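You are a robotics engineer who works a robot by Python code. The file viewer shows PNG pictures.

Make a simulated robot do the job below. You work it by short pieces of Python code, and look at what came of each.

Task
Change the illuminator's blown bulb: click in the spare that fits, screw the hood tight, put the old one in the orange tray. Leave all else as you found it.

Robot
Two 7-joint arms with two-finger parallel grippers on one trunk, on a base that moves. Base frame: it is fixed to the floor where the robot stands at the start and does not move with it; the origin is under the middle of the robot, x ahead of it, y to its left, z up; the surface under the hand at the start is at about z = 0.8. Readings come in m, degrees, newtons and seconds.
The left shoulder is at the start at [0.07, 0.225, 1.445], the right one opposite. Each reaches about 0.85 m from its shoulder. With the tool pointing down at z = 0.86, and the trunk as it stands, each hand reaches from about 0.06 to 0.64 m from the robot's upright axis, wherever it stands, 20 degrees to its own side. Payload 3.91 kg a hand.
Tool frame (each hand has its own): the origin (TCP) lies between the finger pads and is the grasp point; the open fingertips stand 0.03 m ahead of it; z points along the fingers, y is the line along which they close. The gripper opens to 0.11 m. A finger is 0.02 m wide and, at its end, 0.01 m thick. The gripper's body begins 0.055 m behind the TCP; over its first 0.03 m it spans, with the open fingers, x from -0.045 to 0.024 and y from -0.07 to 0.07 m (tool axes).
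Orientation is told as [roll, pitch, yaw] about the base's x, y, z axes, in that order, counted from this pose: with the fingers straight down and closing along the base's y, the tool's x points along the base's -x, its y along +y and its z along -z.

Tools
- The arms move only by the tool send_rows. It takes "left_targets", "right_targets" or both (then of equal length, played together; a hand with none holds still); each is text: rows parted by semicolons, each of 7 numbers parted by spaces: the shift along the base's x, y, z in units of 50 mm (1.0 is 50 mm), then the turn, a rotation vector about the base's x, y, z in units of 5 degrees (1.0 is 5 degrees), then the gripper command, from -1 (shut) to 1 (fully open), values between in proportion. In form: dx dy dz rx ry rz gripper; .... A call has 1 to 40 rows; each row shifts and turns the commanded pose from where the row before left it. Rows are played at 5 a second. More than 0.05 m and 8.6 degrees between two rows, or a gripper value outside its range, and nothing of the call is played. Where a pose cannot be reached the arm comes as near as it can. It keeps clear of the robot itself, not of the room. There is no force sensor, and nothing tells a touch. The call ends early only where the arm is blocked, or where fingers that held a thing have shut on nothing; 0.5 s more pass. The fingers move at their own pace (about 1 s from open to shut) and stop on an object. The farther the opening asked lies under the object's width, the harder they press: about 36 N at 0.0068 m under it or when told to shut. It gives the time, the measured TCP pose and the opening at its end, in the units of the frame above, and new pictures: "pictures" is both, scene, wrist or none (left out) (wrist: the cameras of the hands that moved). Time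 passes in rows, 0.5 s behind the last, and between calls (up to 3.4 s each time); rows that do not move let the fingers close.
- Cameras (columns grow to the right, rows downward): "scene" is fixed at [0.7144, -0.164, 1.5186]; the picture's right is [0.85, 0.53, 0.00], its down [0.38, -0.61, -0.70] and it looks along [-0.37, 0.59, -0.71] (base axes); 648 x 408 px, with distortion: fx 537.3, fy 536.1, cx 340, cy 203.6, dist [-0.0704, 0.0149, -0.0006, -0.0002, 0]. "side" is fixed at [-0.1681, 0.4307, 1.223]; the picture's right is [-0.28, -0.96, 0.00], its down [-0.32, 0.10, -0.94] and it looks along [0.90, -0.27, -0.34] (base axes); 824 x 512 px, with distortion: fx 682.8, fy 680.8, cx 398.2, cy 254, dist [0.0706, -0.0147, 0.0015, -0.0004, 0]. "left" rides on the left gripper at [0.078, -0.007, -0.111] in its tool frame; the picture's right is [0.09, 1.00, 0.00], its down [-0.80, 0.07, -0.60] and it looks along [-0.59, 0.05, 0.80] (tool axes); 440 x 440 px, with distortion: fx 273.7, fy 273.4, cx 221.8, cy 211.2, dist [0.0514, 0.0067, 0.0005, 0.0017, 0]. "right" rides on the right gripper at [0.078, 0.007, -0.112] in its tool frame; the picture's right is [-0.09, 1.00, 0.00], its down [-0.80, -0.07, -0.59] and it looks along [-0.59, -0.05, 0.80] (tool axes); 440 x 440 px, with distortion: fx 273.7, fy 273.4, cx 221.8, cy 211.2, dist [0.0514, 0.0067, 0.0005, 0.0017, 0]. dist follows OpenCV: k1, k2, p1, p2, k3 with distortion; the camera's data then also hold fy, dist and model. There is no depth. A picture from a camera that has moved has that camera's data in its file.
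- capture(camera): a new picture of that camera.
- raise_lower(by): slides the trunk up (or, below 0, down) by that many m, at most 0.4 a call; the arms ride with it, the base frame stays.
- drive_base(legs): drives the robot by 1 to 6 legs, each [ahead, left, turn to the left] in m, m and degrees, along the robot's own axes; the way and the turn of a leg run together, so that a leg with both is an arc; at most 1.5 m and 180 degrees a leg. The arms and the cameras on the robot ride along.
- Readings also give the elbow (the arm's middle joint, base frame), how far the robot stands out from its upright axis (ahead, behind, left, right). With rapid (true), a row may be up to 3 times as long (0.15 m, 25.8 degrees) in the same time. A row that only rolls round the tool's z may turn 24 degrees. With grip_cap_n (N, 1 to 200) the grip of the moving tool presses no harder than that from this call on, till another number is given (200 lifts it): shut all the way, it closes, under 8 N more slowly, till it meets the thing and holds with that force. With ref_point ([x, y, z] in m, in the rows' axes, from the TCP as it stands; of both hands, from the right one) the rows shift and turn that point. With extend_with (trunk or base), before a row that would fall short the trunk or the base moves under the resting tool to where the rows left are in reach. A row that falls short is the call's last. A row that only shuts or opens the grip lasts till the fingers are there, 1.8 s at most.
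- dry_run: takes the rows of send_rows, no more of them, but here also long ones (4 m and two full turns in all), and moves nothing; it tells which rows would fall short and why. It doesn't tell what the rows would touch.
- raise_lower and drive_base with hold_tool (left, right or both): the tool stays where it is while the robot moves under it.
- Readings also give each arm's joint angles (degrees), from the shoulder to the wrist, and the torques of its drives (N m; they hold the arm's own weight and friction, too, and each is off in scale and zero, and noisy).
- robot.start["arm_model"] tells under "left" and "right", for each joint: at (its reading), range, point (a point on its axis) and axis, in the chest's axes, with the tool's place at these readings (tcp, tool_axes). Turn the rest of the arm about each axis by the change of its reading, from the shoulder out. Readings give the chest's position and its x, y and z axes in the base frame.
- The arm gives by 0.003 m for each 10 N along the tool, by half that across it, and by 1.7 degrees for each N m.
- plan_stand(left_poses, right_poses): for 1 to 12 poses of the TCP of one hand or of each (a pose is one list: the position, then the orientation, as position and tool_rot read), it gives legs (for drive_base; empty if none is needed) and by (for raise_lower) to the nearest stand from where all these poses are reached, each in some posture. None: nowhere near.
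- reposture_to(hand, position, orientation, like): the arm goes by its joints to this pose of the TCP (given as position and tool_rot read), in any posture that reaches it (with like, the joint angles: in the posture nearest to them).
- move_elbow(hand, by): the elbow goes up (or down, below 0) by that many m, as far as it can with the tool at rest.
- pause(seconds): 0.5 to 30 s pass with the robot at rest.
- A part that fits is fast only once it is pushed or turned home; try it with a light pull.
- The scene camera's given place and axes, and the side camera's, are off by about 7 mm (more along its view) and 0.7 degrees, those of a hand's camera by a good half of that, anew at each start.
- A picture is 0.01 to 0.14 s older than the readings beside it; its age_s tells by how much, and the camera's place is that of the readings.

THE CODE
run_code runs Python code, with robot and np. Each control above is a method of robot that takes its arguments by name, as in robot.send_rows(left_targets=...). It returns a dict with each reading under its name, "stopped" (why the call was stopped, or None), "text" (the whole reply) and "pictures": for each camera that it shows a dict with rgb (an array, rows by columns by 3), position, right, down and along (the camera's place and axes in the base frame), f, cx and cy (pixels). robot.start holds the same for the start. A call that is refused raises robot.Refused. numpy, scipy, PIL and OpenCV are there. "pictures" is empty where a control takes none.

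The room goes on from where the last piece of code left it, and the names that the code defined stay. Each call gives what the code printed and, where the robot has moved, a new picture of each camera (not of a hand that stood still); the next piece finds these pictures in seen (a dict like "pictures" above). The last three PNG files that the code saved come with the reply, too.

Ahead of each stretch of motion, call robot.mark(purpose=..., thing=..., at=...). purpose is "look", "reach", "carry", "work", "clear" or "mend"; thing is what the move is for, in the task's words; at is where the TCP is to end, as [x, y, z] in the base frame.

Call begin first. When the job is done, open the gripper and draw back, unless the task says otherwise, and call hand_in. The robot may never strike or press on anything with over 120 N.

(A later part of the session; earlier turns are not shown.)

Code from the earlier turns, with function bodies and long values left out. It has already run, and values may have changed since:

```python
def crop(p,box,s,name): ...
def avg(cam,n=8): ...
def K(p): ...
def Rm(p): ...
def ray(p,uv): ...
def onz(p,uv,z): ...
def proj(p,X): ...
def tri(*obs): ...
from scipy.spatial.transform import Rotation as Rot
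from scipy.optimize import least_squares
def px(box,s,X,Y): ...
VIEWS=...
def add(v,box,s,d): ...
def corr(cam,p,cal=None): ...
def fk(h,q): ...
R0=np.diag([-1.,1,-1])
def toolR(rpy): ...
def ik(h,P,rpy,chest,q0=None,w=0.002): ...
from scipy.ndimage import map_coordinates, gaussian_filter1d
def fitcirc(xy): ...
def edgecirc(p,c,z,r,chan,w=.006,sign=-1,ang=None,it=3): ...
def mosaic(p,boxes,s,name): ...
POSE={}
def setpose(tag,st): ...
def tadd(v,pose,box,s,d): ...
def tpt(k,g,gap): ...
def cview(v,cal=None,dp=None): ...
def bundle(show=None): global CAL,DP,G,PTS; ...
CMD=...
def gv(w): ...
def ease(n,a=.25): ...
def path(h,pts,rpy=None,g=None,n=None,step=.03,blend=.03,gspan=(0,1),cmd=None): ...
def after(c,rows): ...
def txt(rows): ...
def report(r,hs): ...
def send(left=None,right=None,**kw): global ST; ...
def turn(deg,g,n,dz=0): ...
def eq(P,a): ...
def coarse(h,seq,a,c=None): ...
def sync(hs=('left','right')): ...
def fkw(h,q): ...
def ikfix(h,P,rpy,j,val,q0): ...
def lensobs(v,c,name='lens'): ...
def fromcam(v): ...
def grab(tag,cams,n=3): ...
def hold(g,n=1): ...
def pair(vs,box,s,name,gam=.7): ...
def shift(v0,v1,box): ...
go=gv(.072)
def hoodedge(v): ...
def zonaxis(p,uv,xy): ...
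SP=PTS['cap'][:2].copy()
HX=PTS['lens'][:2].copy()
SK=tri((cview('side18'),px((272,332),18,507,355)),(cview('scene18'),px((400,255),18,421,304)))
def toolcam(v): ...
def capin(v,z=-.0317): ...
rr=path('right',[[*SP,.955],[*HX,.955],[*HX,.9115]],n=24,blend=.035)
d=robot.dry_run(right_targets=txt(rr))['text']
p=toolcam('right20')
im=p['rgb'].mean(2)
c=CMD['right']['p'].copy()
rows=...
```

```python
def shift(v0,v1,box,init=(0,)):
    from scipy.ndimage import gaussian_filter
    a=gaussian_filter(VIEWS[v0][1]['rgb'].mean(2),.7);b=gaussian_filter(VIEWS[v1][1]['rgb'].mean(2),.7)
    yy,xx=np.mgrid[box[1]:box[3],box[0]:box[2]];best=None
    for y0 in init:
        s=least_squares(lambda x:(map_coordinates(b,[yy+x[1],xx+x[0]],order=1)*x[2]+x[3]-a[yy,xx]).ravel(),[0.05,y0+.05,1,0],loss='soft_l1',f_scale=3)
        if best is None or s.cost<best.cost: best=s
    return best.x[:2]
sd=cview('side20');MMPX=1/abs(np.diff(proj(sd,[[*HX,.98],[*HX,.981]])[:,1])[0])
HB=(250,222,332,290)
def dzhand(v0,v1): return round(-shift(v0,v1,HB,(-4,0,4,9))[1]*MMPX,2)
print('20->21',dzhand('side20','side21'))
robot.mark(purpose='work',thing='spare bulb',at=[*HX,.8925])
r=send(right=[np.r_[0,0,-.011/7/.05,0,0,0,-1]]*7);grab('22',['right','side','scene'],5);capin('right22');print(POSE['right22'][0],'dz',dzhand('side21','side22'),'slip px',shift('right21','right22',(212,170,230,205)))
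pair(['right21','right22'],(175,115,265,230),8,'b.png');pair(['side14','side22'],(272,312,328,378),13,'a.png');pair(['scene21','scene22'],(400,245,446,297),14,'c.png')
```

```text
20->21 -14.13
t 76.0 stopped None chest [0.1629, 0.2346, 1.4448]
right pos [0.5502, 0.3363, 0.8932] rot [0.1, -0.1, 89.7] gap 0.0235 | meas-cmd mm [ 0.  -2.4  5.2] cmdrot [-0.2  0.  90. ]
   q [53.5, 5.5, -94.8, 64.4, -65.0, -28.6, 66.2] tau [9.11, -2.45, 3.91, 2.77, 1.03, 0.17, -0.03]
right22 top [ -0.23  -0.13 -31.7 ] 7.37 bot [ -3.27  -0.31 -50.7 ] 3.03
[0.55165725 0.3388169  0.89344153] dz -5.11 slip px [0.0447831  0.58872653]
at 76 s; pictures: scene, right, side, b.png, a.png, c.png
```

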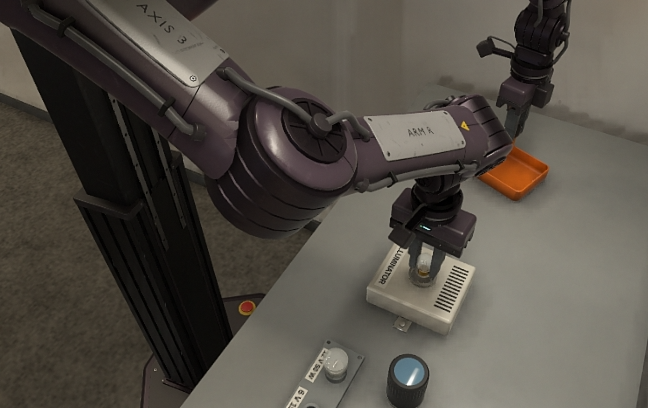

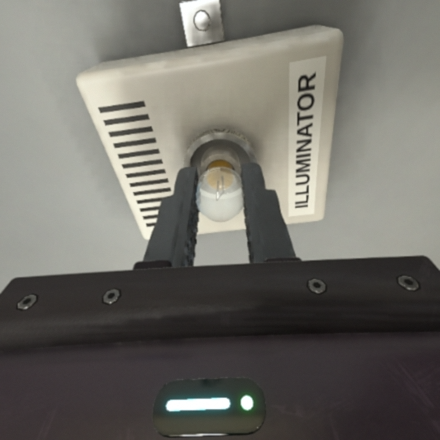

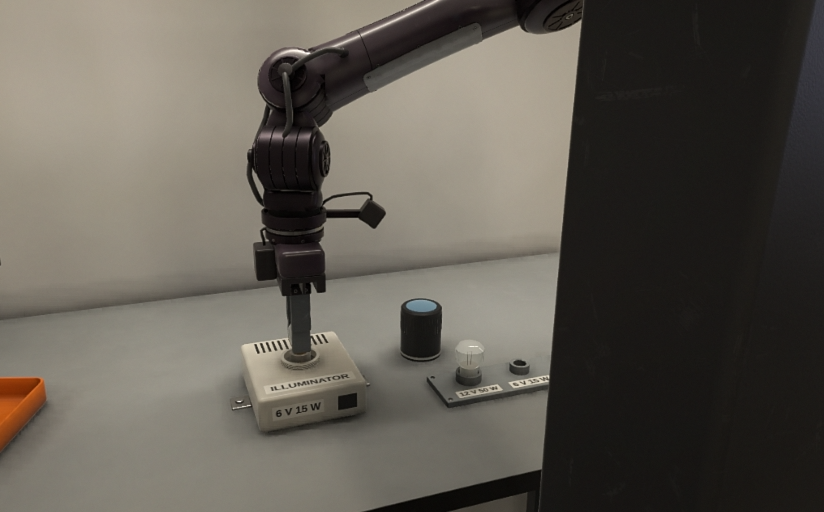

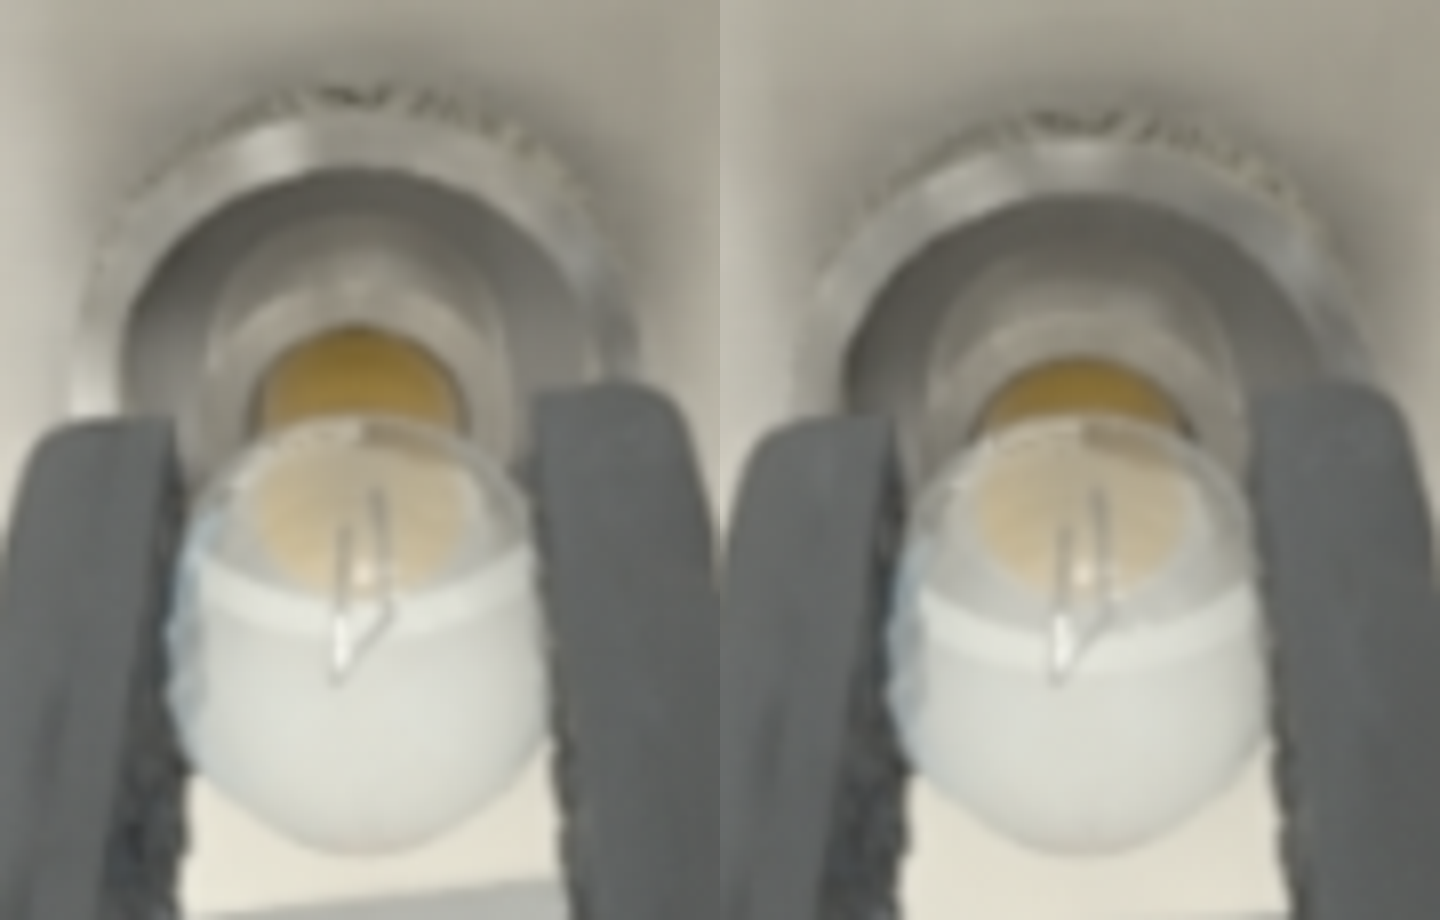

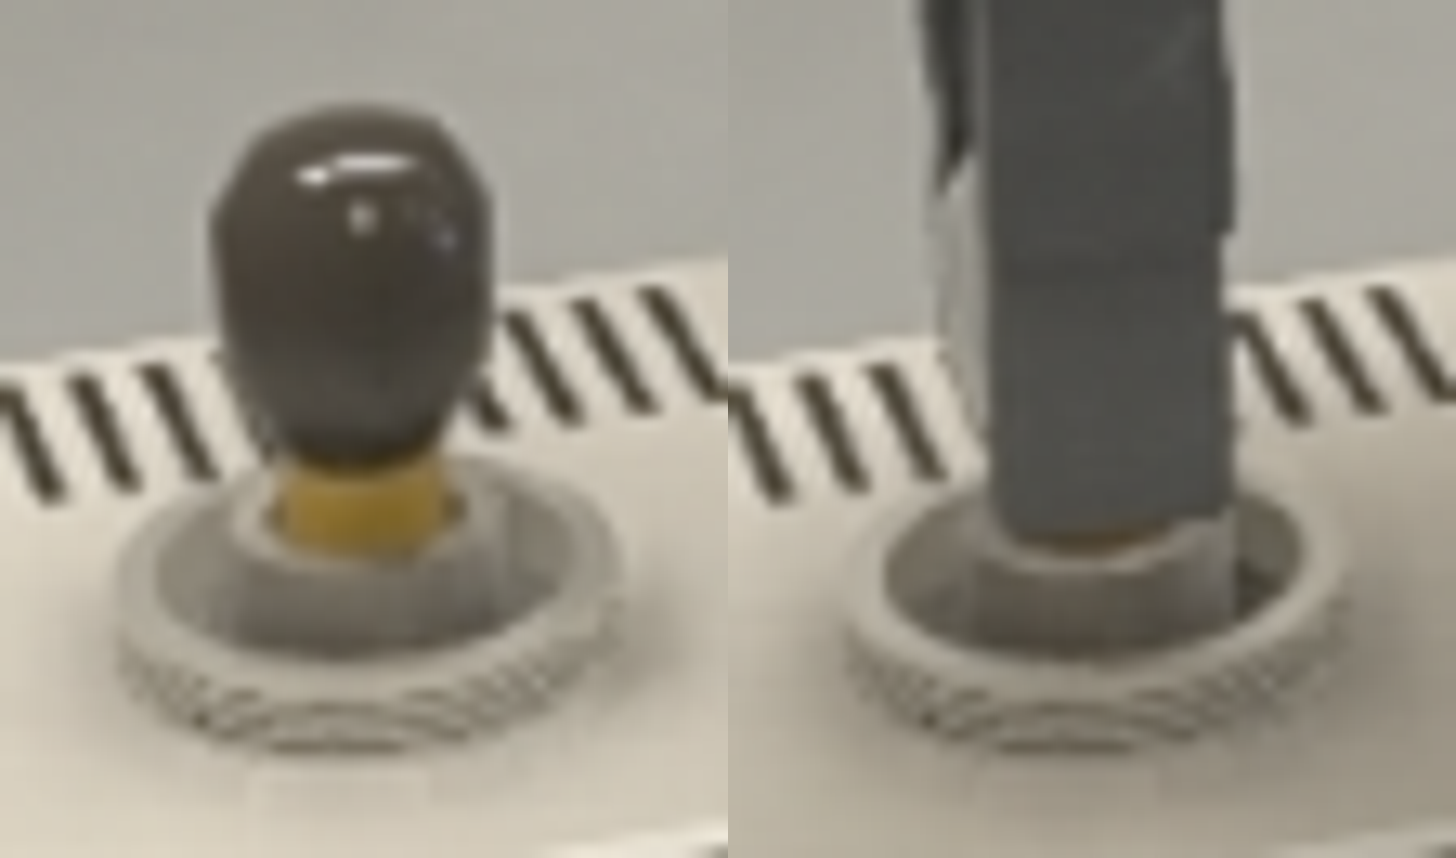

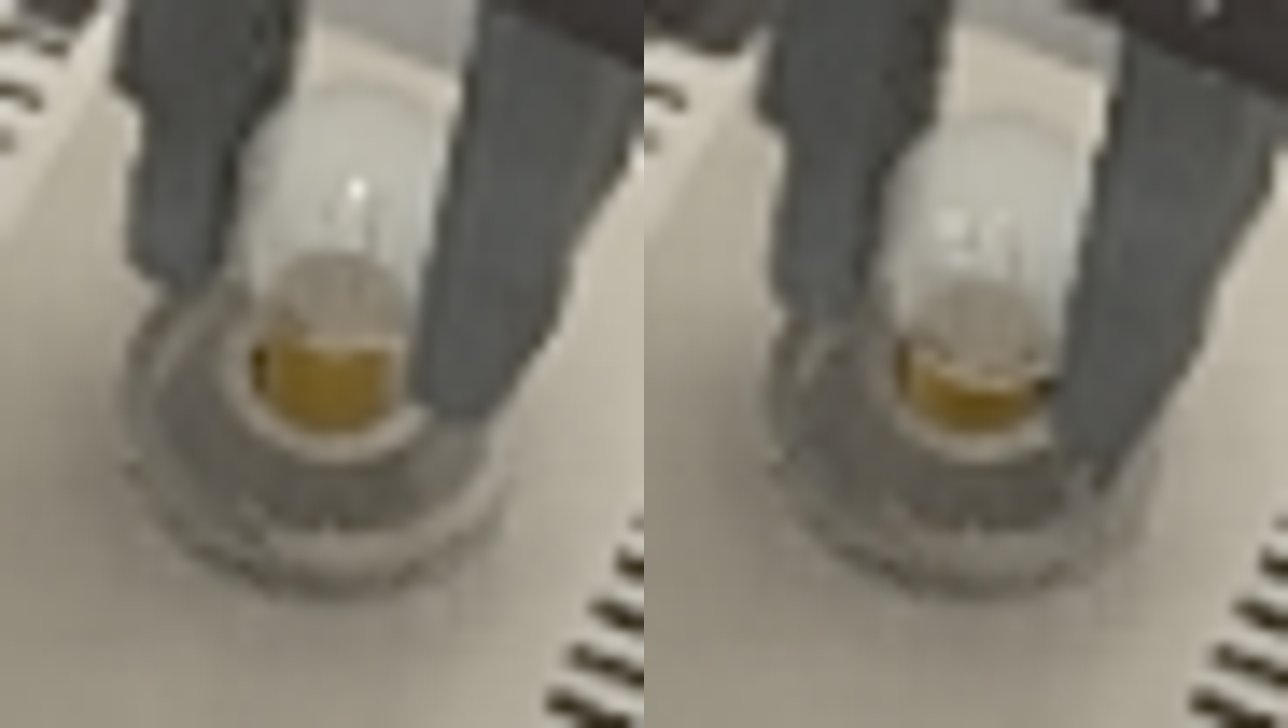

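```python
robot.mark(purpose='work',thing='spare bulb',at=[*HX,.8955])
r=send(right=[np.r_[0,0,k/.05,0,0,0,-1] for k in(.0022,.0022,.0016,.001,.0007)]);grab('23',['right','side','scene'],5);capin('right23');print(POSE['right23'][0],'dz',dzhand('side22','side23'),shift('side22','side23',(284,300,316,345)))
pair(['right22','right23'],(175,115,265,230),8,'b.png');pair(['side22','side23'],(272,312,328,378),13,'a.png')
```

```text
t 77.0 stopped None chest [0.167, 0.2376, 1.4461]
right pos [0.5501, 0.3362, 0.8932] rot [0.1, -0.1, 89.7] gap 0.0235 | meas-cmd mm [-0.1 -2.5 -2.5] cmdrot [-0.2  0.  90. ]
   q [53.5, 6.1, -94.8, 65.5, -65.0, -29.0, 66.6] tau [12.46, -3.82, 6.22, 5.44, -0.38, 0.16, 0.07]
right23 top [ -0.23  -0.13 -31.7 ] 7.38 bot [ -3.1    0.21 -50.7 ] 2.92
[0.55157014 0.33881966 0.8934223 ] dz -0.02 [0.07197373 0.03484011]
at 77 s; pictures: scene, side, b.png, a.png
```

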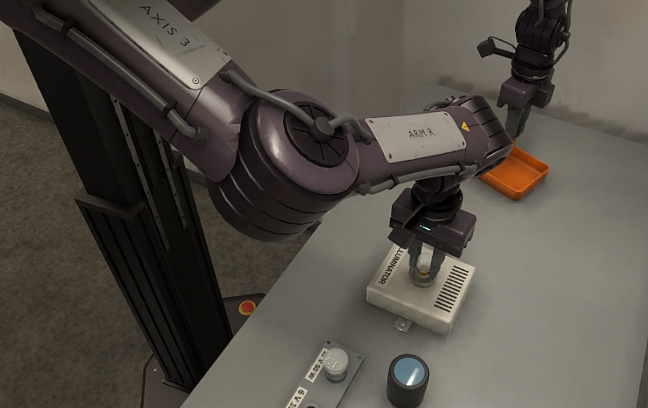

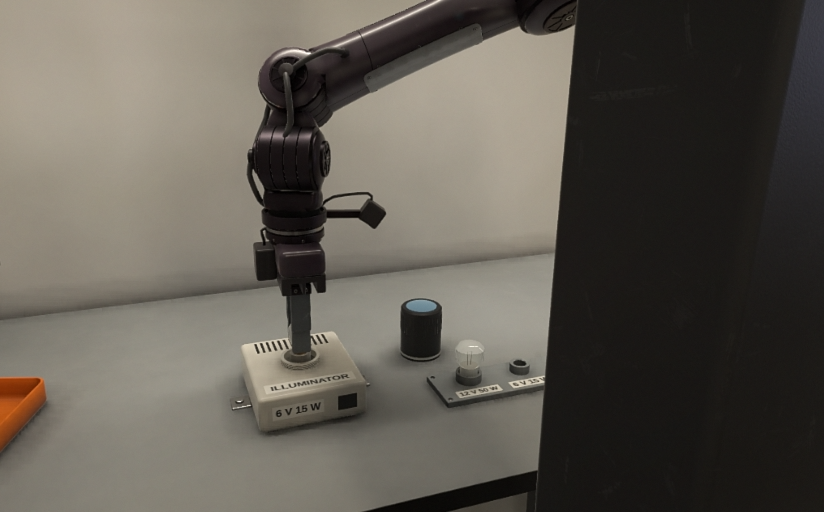

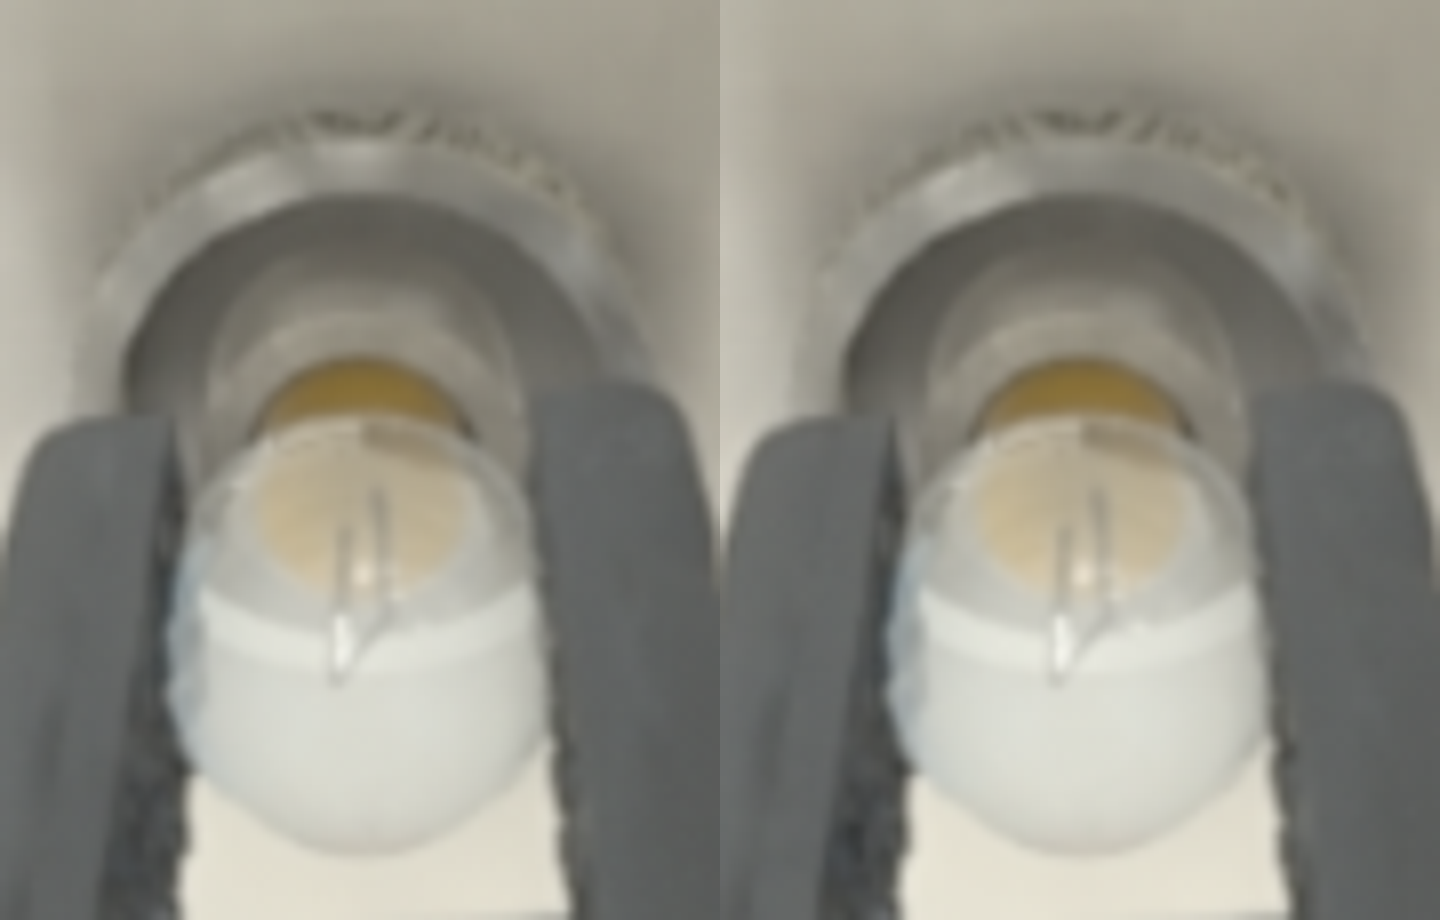

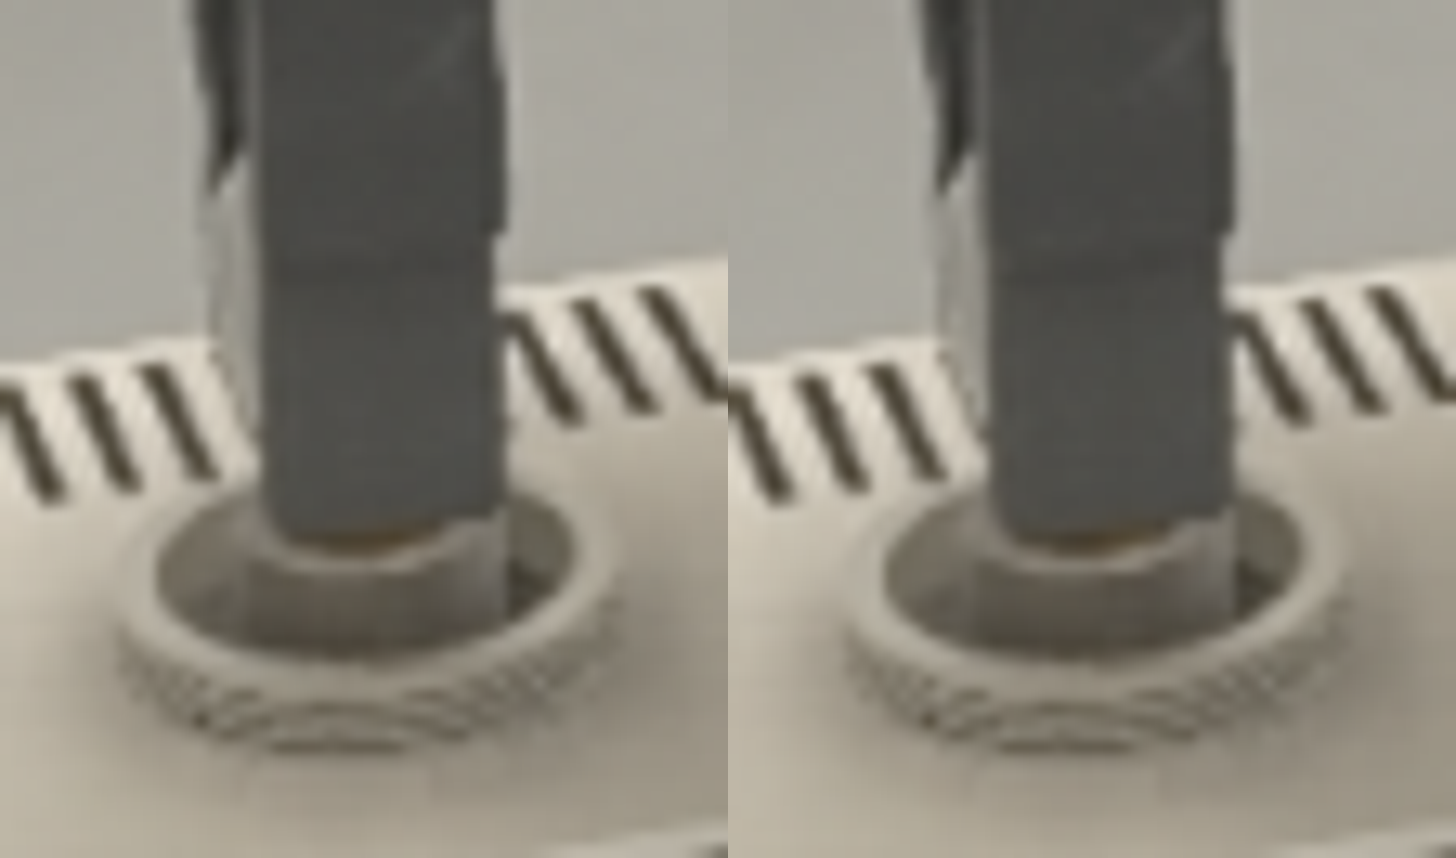

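```python
CMD['right']['p']=CMD['right']['p']+[.0007,-.0014,-.0005]
PK=np.array([.612,.1703]);c=CMD['right']['p']
robot.mark(purpose='clear',thing='spare bulb',at=[*HX,.895])
r=send(right=hold(gv(.078)),grip_cap_n=200)
rr=path('right',[[*c[:2],.955],[*PK,.94],[*PK,.8495]],[0,0,135],n=17,blend=.03)
d=robot.dry_run(right_targets=txt(rr))['text'];print(d)
if 'every row' in d:
    robot.mark(purpose='reach',thing='hood',at=[*PK,.8495])
    r=send(right=rr);grab('24',['right','side'],5)
    def hoodin(v,dz=.017):
        p=toolcam(v);im=p['rgb'];ch=im[...,2]-.6*im[...,0]
        C,rr,e=edgecirc(p,[0,0],dz,.0203,ch,w=.004);C2=p['position']+(C-p['position'])*.02035/rr;print(v,'hood top in tool',(C2*1e3).round(1),round(e*1e3,2))
    for v in['right5','right12','right24']:hoodin(v)
    pair(['side14','side24'],(272,312,328,378),13,'a.png',1)
```

```text
t 78.2 stopped None chest [0.1653, 0.2359, 1.4437]
right pos [0.5507, 0.3378, 0.8954] rot [0.1, -0.1, 90.0] gap 0.0778 | meas-cmd mm [-0.2  0.5  0.2] cmdrot [-0.2  0.  90. ]
   q [53.6, 6.2, -94.7, 65.7, -65.3, -29.0, 66.7] tau [12.43, -2.93, 5.82, 4.67, -0.04, -0.04, 0.01]
every row is in reach
t 81.9 stopped None chest [0.1663, 0.2349, 1.4454]
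right pos [0.6112, 0.1705, 0.8499] rot [0.1, 0.1, 134.8] gap 0.0778 | meas-cmd mm [-0.8  0.2  0.4] cmdrot [  0.   0. 135.]
   q [57.0, 27.3, -105.9, 71.0, -50.7, -17.8, 8.9] tau [12.88, 1.58, 5.73, 3.29, 0.09, -0.11, 0.03]
right5 hood top in tool [ 1.5 -0.1 17. ] 0.04
right12 hood top in tool [ 1.2 -0.1 15.6] 0.04
right24 hood top in tool [-0.4  0.8 16.8] 0.04
at 82 s; pictures: scene, right, side, a.png
```

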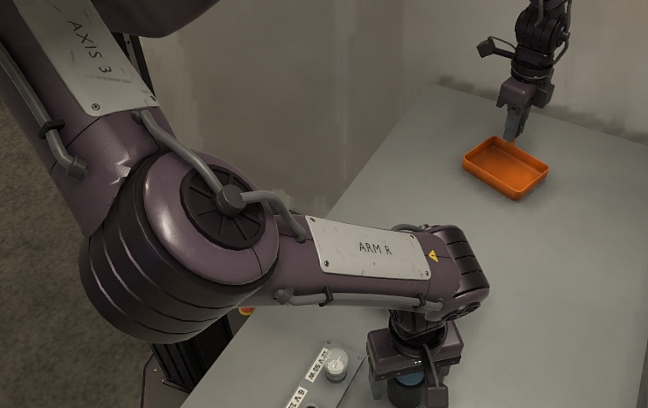

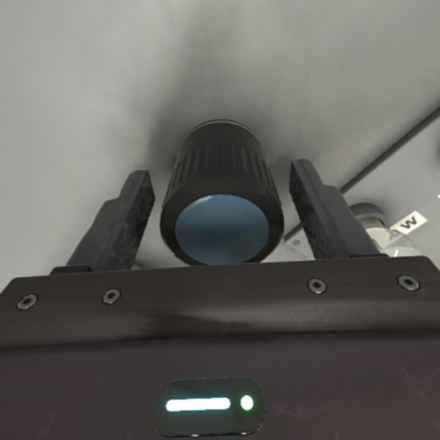

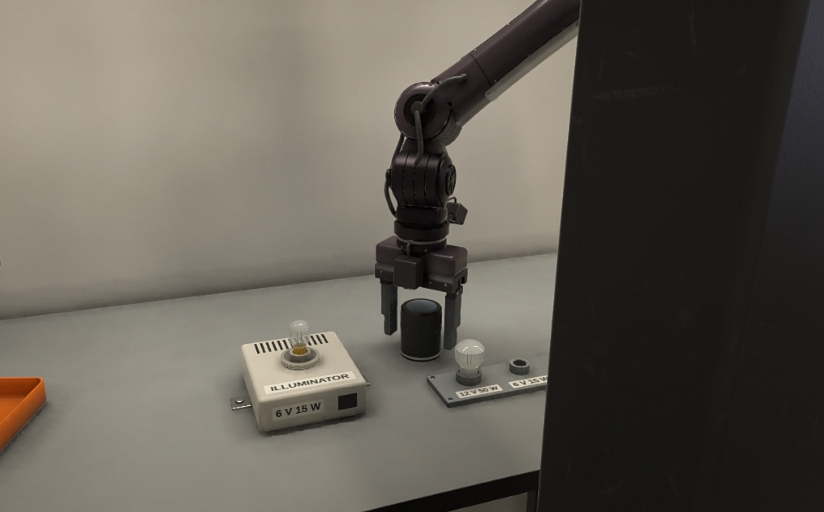

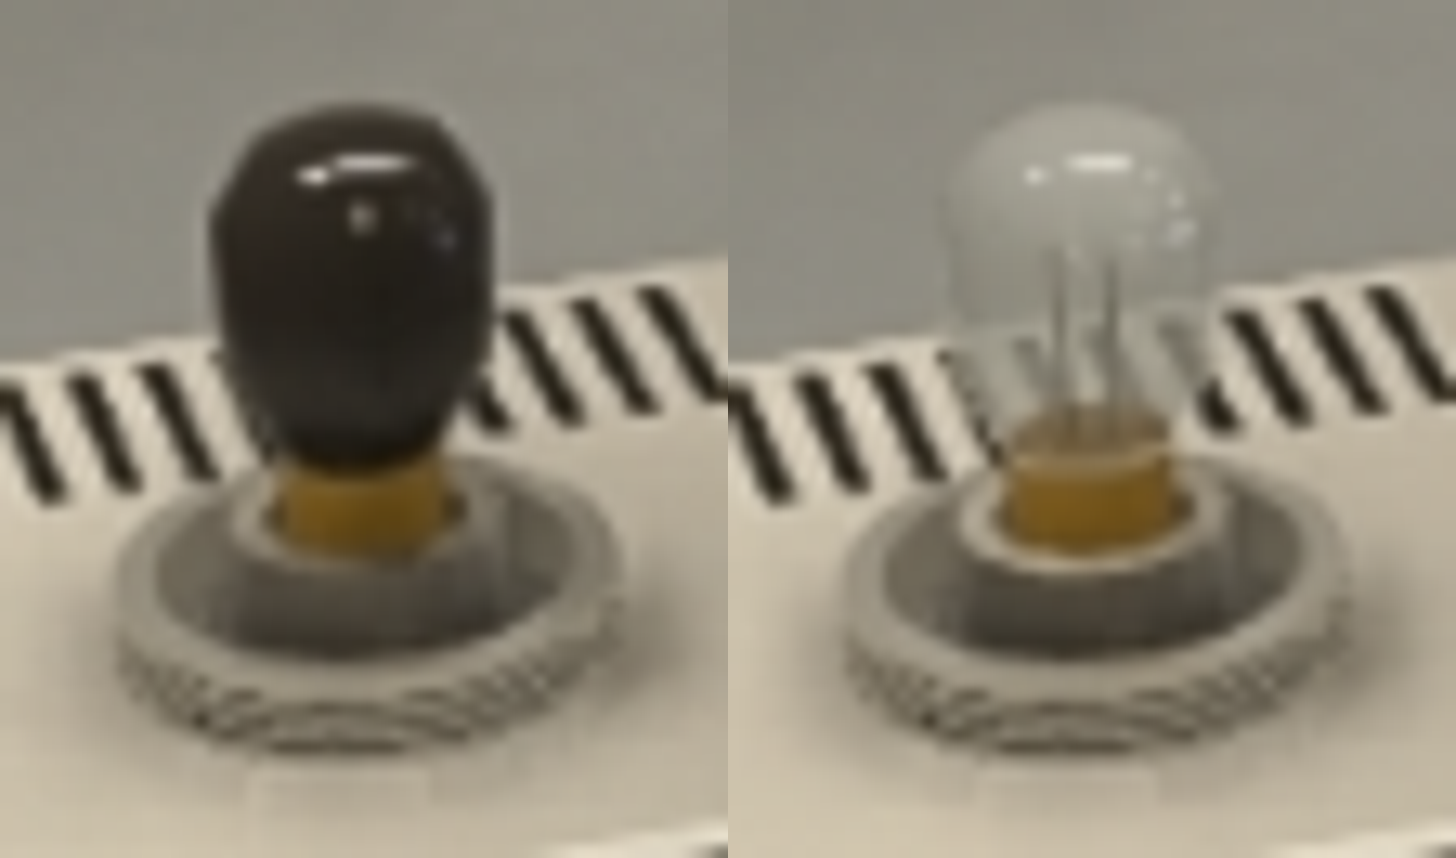

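```python
c=CMD['right']['p']+[.0006,-.0018,0]
robot.mark(purpose='reach',thing='hood',at=list(c))
r=send(right=path('right',[c],g=gv(.066),n=2)+hold(-1));grab('25',['right']);hoodin('right25')
rr=path('right',[[*c[:2],.975],[*HX,.985],[*HX,.905]],n=23,blend=.025)
cc=dict(CMD['right']);idx=[]
for i,r_ in enumerate(rr):
    cc=after(cc,[r_])
    if cc['p'][2]>.865 and (cc['p'][1]<.33 or cc['p'][2]>.95): idx.append(i)
for i in idx: rr[i][5]=45/5/len(idx)
d=robot.dry_run(right_targets=txt(rr))['text'];print(d)
if 'every row' in d and r['right_finger_gap']>.05:
    robot.mark(purpose='carry',thing='hood',at=[*HX,.905])
    r=send(right=rr);grab('26',['right','side','scene'],5);hoodin('right26');print(POSE['right26'][0],hoodedge('side26'))
    pair(['side6','side26'],(255,270,345,390),8,'a.png');pair(['right6','right26'],(80,0,340,270),3,'b.png')
```

```text
t 84.0 stopped None chest [0.1664, 0.2349, 1.4454]
right pos [0.6128, 0.1682, 0.8494] rot [0.5, 0.0, 134.7] gap 0.0531 | meas-cmd mm [ 0.2 -0.3 -0.1] cmdrot [  0.   0. 135.]
   q [57.1, 27.3, -105.9, 70.5, -51.1, -17.6, 8.7] tau [11.9, 1.3, 5.46, 3.13, 0.07, 0.14, 0.0]
right25 hood top in tool [ 1.6 -0.1 16.6] 0.05
every row is in reach
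t 88.9 stopped None chest [0.1659, 0.2359, 1.4445]
right pos [0.5496, 0.3374, 0.9045] rot [0.5, -0.2, 179.7] gap 0.0531 | meas-cmd mm [-1.3 -0.  -0.5] cmdrot [  0.   0. 180.]
   q [64.5, 3.2, -110.8, 69.3, -60.7, -16.3, -10.9] tau [13.84, -2.3, 6.55, 3.25, 0.06, -0.05, 0.01]
right26 hood top in tool [ 1.6 -0.1 16.6] 0.04
[0.54866747 0.33766454 0.90346931] {'top': 289.39, 'bottom': 357.8, 'rise_mm': 11.75}
at 89 s; pictures: scene, right, side, a.png, b.png
```

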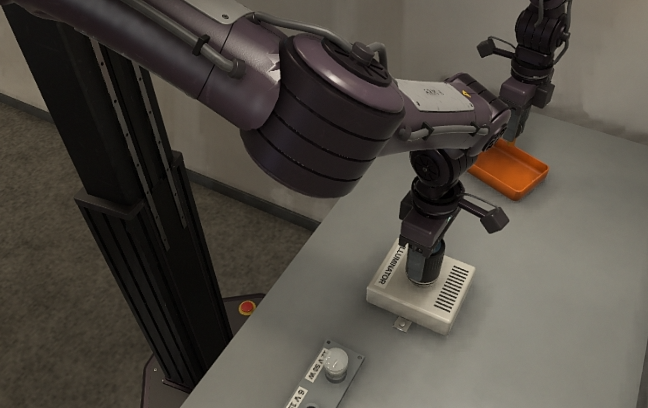

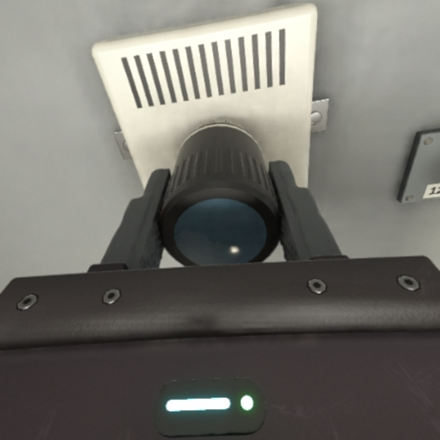

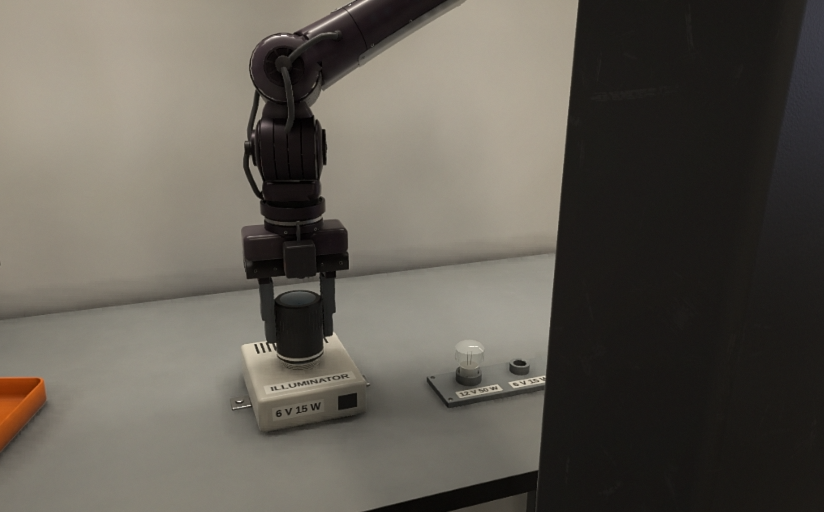

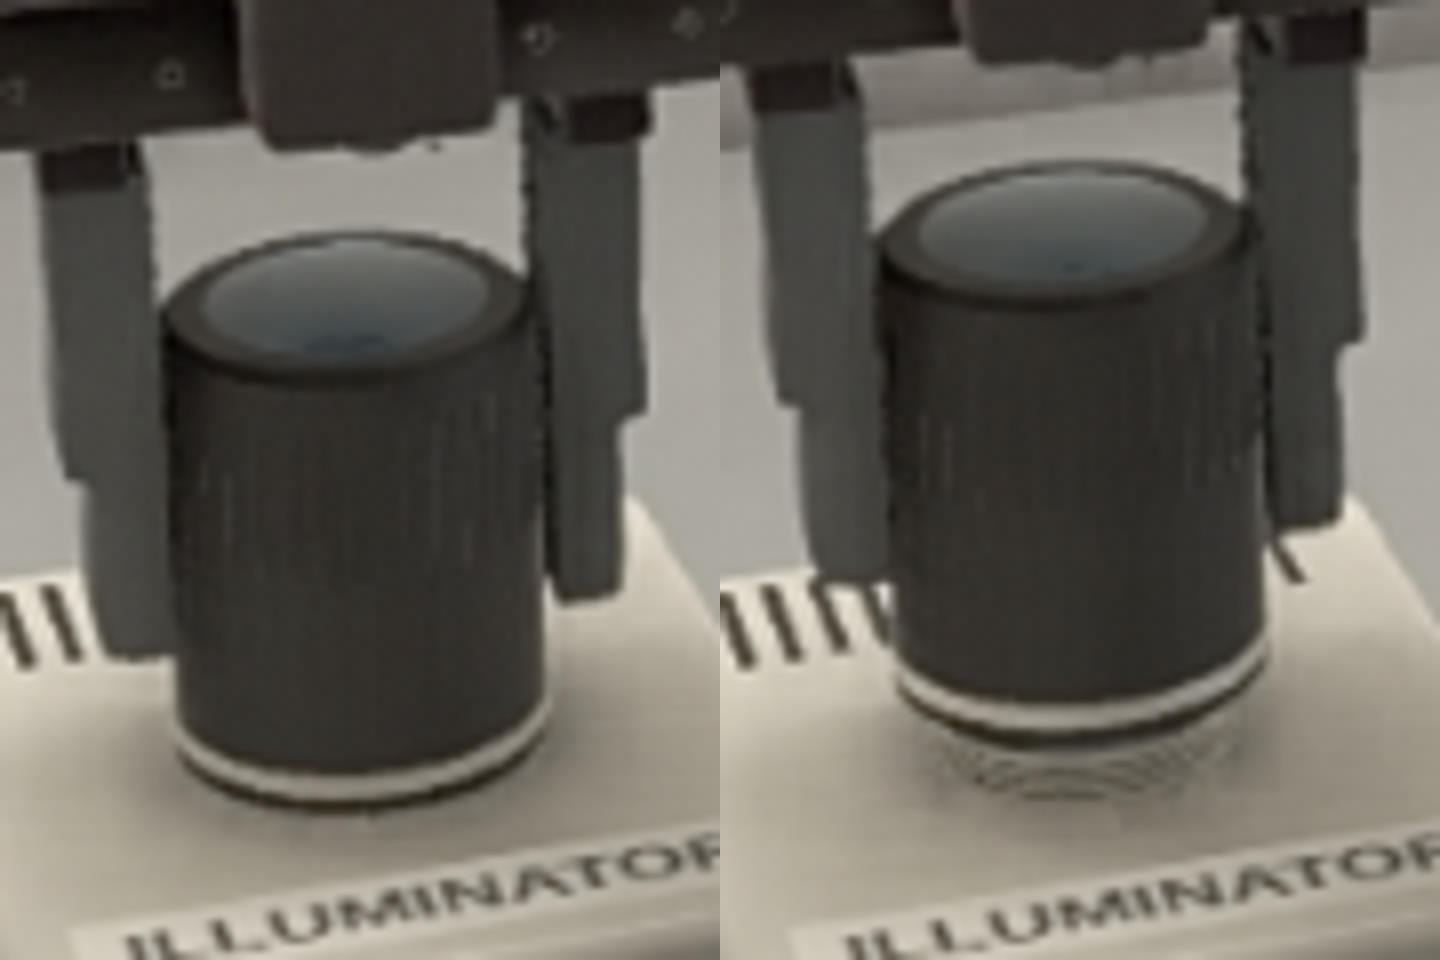

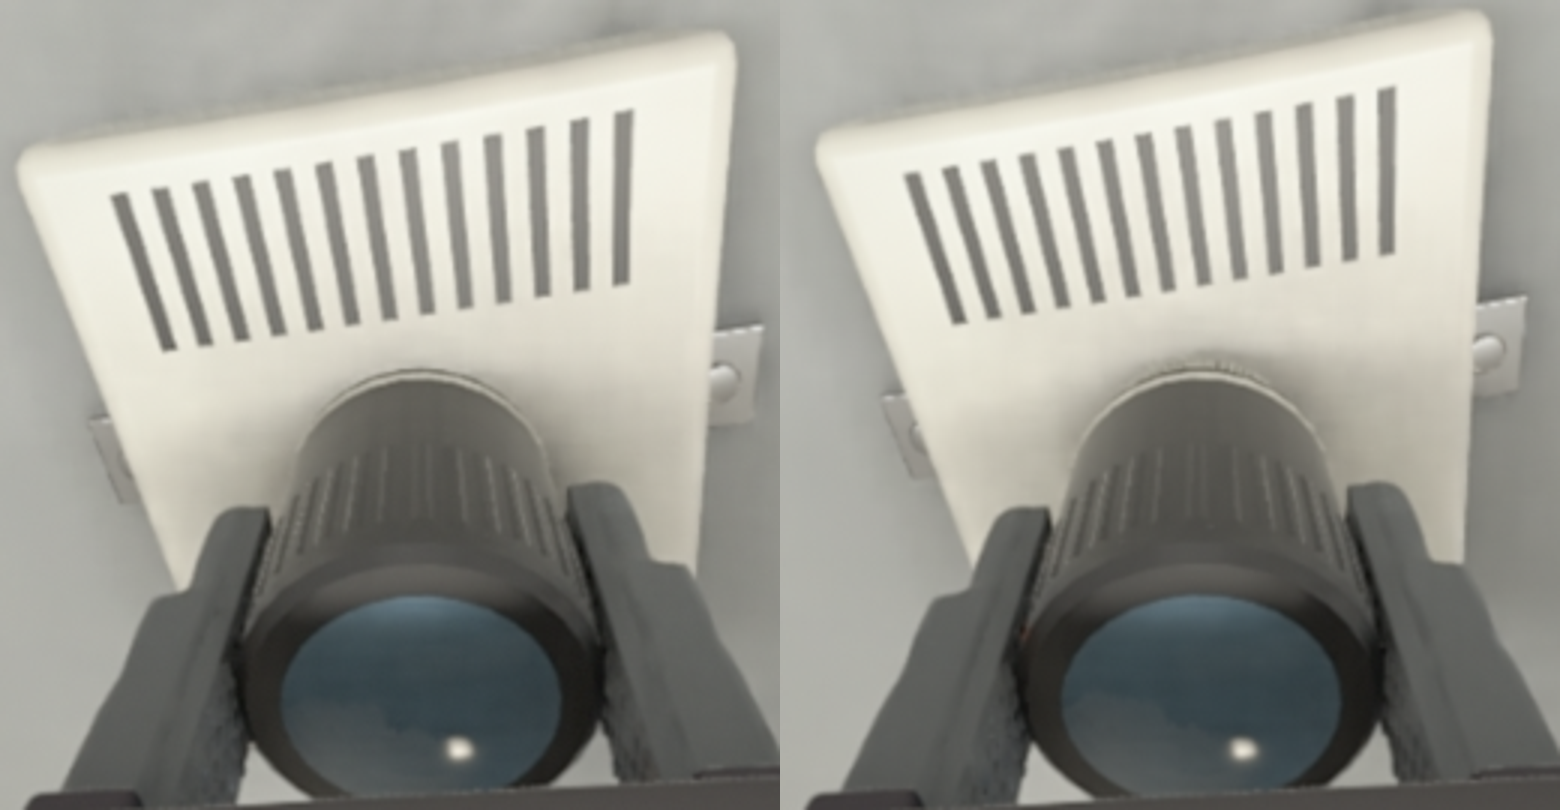

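```python
def relpose(v0,v1,z=.8412):
    # hand shift between two views, by matching the box top's pattern
    from scipy.ndimage import gaussian_filter
    p0=corr(*VIEWS[v0]);p1=corr(*VIEWS[v1]);a=gaussian_filter(p0['rgb'].mean(2),1);b=gaussian_filter(p1['rgb'].mean(2),1)
    u,w=np.meshgrid(np.linspace(-.12,1.12,120),np.linspace(-.15,1.2,45))
    X=PTS['g1N']+u.reshape(-1,1)*(PTS['g13N']-PTS['g1N'])+w.reshape(-1,1)*(PTS['g1F']-PTS['g1N']);X[:,2]=z
    uv=proj(p0,X);I0=map_coordinates(a,[uv[:,1],uv[:,0]],order=1)
    def f(x):
        Rr=Rot.from_rotvec(np.radians(x[5:8]));t=POSE[v1][0]
        uv=proj(p1,t+Rr.inv().apply(X-t-x[:3]*1e-3));return np.r_[(map_coordinates(b,[uv[:,1],uv[:,0]],order=1)*x[3]+x[4]-I0)/20,x[5:8]/.15]
    d=POSE[v0][0]-POSE[v1][0]
    s=least_squares(f,[d[0]*500,d[1]*1e3,0,1,0,0,0,0]);print('shift mm',((POSE[v1][0]-POSE[v0][0])*1e3+s.x[:3]).round(2),'rot',s.x[5:].round(2),'rms',np.std(s.fun)*20)
relpose('right6','right26')
print(shift('side6','side26',(270,296,330,335),(-9,)),np.diff(proj(sd,[[*HX,.9],[*HX,.9115]]),axis=0))
```

```text
shift mm [-1.59  0.22 12.32] rot [-0.05  0.02  0.21] rms 2.5602164732049286
[-0.39447383 -8.84443993] [[-0.35628958 -9.22134589]]
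at 89 s; pictures: none, as the robot has not moved
```

```python
robot.mark(purpose='carry',thing='hood',at=[*HX,.896])
rows=[np.r_[.001/.05,-.0001/.05,-.001/.05,0,0,0,-1],np.r_[.0005/.05,0,-.0015/.05,0,0,0,-1]]+[np.r_[0,0,-.002/.05,0,0,0,-1]]*4
r=send(right=rows);grab('27',['right','side']);hoodin('right27');print(hoodedge('side27'));relpose('right6','right27')
if hoodedge('side27')['rise_mm']<6:
    robot.mark(purpose='work',thing='hood',at=[*HX,.895])
    r=send(right=turn(-175,-1,12,dz=-.0007));grab('28',['right','side']);hoodin('right28');print(hoodedge('side28'))
    pair(['side27','side28'],(255,280,345,390),8,'a.png')
```

```text
t 90.4 stopped None chest [0.1643, 0.2351, 1.445]
right pos [0.5515, 0.3377, 0.8961] rot [0.3, -0.1, 179.6] gap 0.0531 | meas-cmd mm [-0.9  0.4  1.6] cmdrot [  0.   0. 180.]
   q [63.7, 2.6, -111.3, 67.2, -59.6, -16.0, -12.2] tau [12.29, -1.45, 5.75, 2.14, 0.41, 0.11, -0.15]
right27 hood top in tool [ 1.9 -0.  16.3] 0.04
{'top': 295.44, 'bottom': 363.4, 'rise_mm': 4.47}
shift mm [ 0.16 -0.04  4.29] rot [ 0.02 -0.02  0.14] rms 2.732940809599845
t 93.1 stopped None chest [0.1636, 0.2344, 1.4459]
right pos [0.5494, 0.3379, 0.8964] rot [0.4, -0.1, 5.3] gap 0.0531 | meas-cmd mm [-3.   0.6  2.6] cmdrot [0. 0. 5.]
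   q [36.8, 6.3, -66.9, 63.9, -69.5, -51.5, 132.7] tau [11.84, -4.01, 5.37, 5.49, 0.85, -0.12, 0.02]
right28 hood top in tool [ 1.8 -0.1 16.3] 0.04
{'top': 296.07, 'bottom': 364.22, 'rise_mm': 3.56}
at 93 s; pictures: scene, right, side, a.png
```

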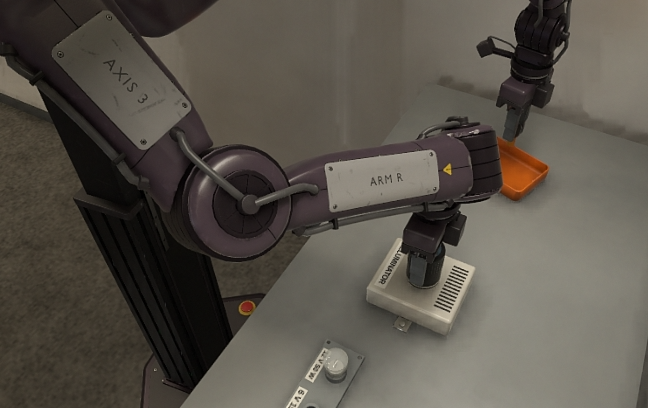

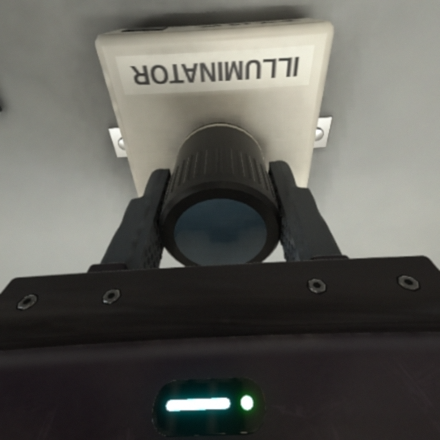

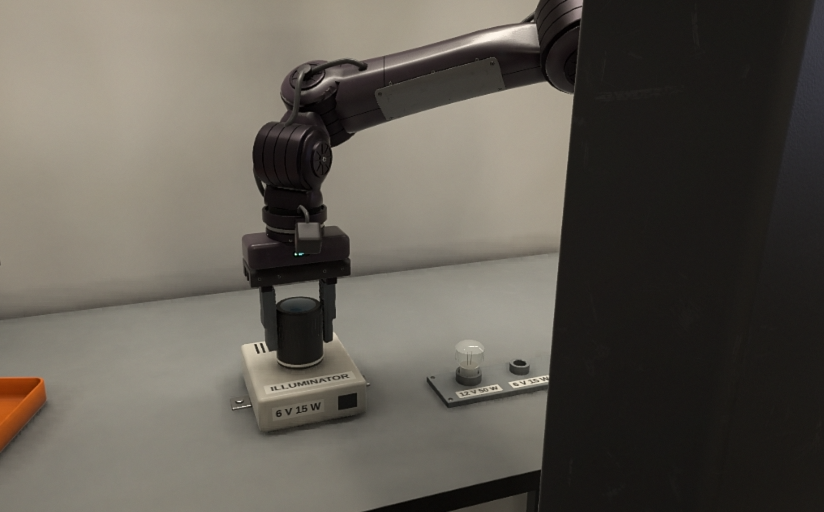

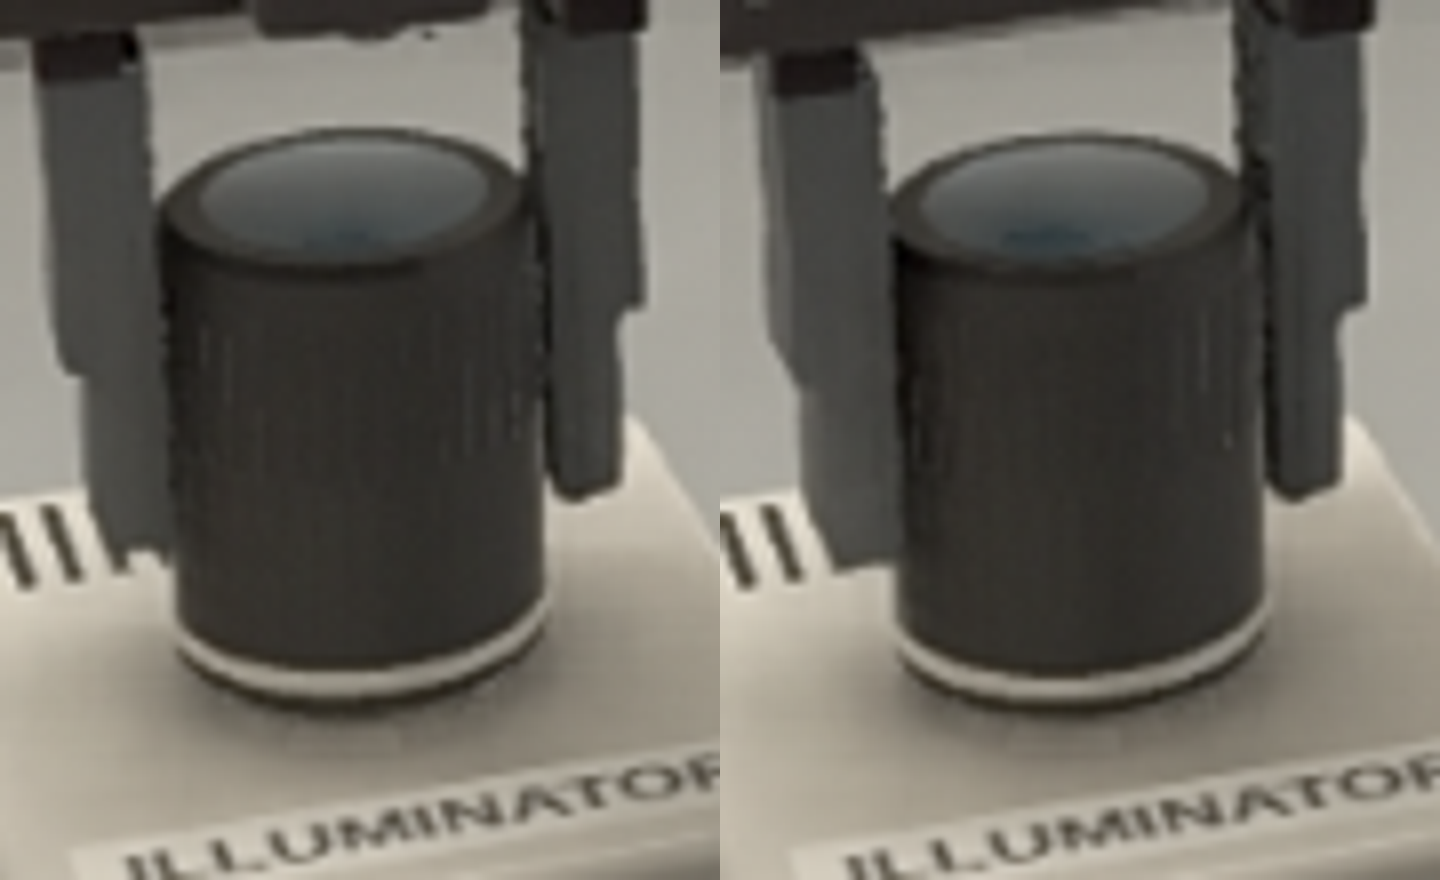

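```python
for k,tag in enumerate(['29','30']):
    rows=hold(go)+turn(330,go,17)+hold(-1)+turn(-330,-1,18,dz=-.0014)
    d=robot.dry_run(right_targets=txt(rows))['text'];print(d)
    if 'every row' not in d: break
    robot.mark(purpose='work',thing='hood',at=[*HX,float(CMD['right']['p'][2]-.0014)])
    r=send(right=rows);grab(tag,['right','side']);hoodin('right'+tag);h=hoodedge('side'+tag);print(h)
    if r['stopped'] or abs(h['rise_mm']-(3.65-1.375*(k+1)))>.5: break
pair(['side5','side'+tag],(255,280,345,390),8,'a.png')
```

```text
every row is in reach
t 102.0 stopped None chest [0.1637, 0.237, 1.4448]
right pos [0.5502, 0.3381, 0.8917] rot [-0.1, -0.1, 4.8] gap 0.0533 | meas-cmd mm [-2.2  0.8 -0.7] cmdrot [0. 0. 5.]
   q [19.2, 1.4, -41.4, 67.4, -56.7, -73.8, 102.6] tau [10.99, -2.16, 3.78, 7.97, 0.54, -0.78, -0.01]
right29 hood top in tool [ 1.4 -0.2 18.7] 0.04
{'top': 297.16, 'bottom': 365.25, 'rise_mm': 2.24}
every row is in reach
t 110.9 stopped None chest [0.1648, 0.2359, 1.445]
right pos [0.5514, 0.3387, 0.8907] rot [0.1, -0.2, 4.9] gap 0.0535 | meas-cmd mm [-1.   1.4 -0.3] cmdrot [0. 0. 5.]
   q [19.2, 1.7, -41.9, 67.4, -55.7, -73.3, 101.9] tau [10.48, -4.56, 3.38, 9.01, 0.37, -0.34, 0.01]
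right30 hood top in tool [ 0.9 -0.1 18.6] 0.04
{'top': 298.09, 'bottom': 366.31, 'rise_mm': 0.99}
at 111 s; pictures: scene, right, side, a.png
```

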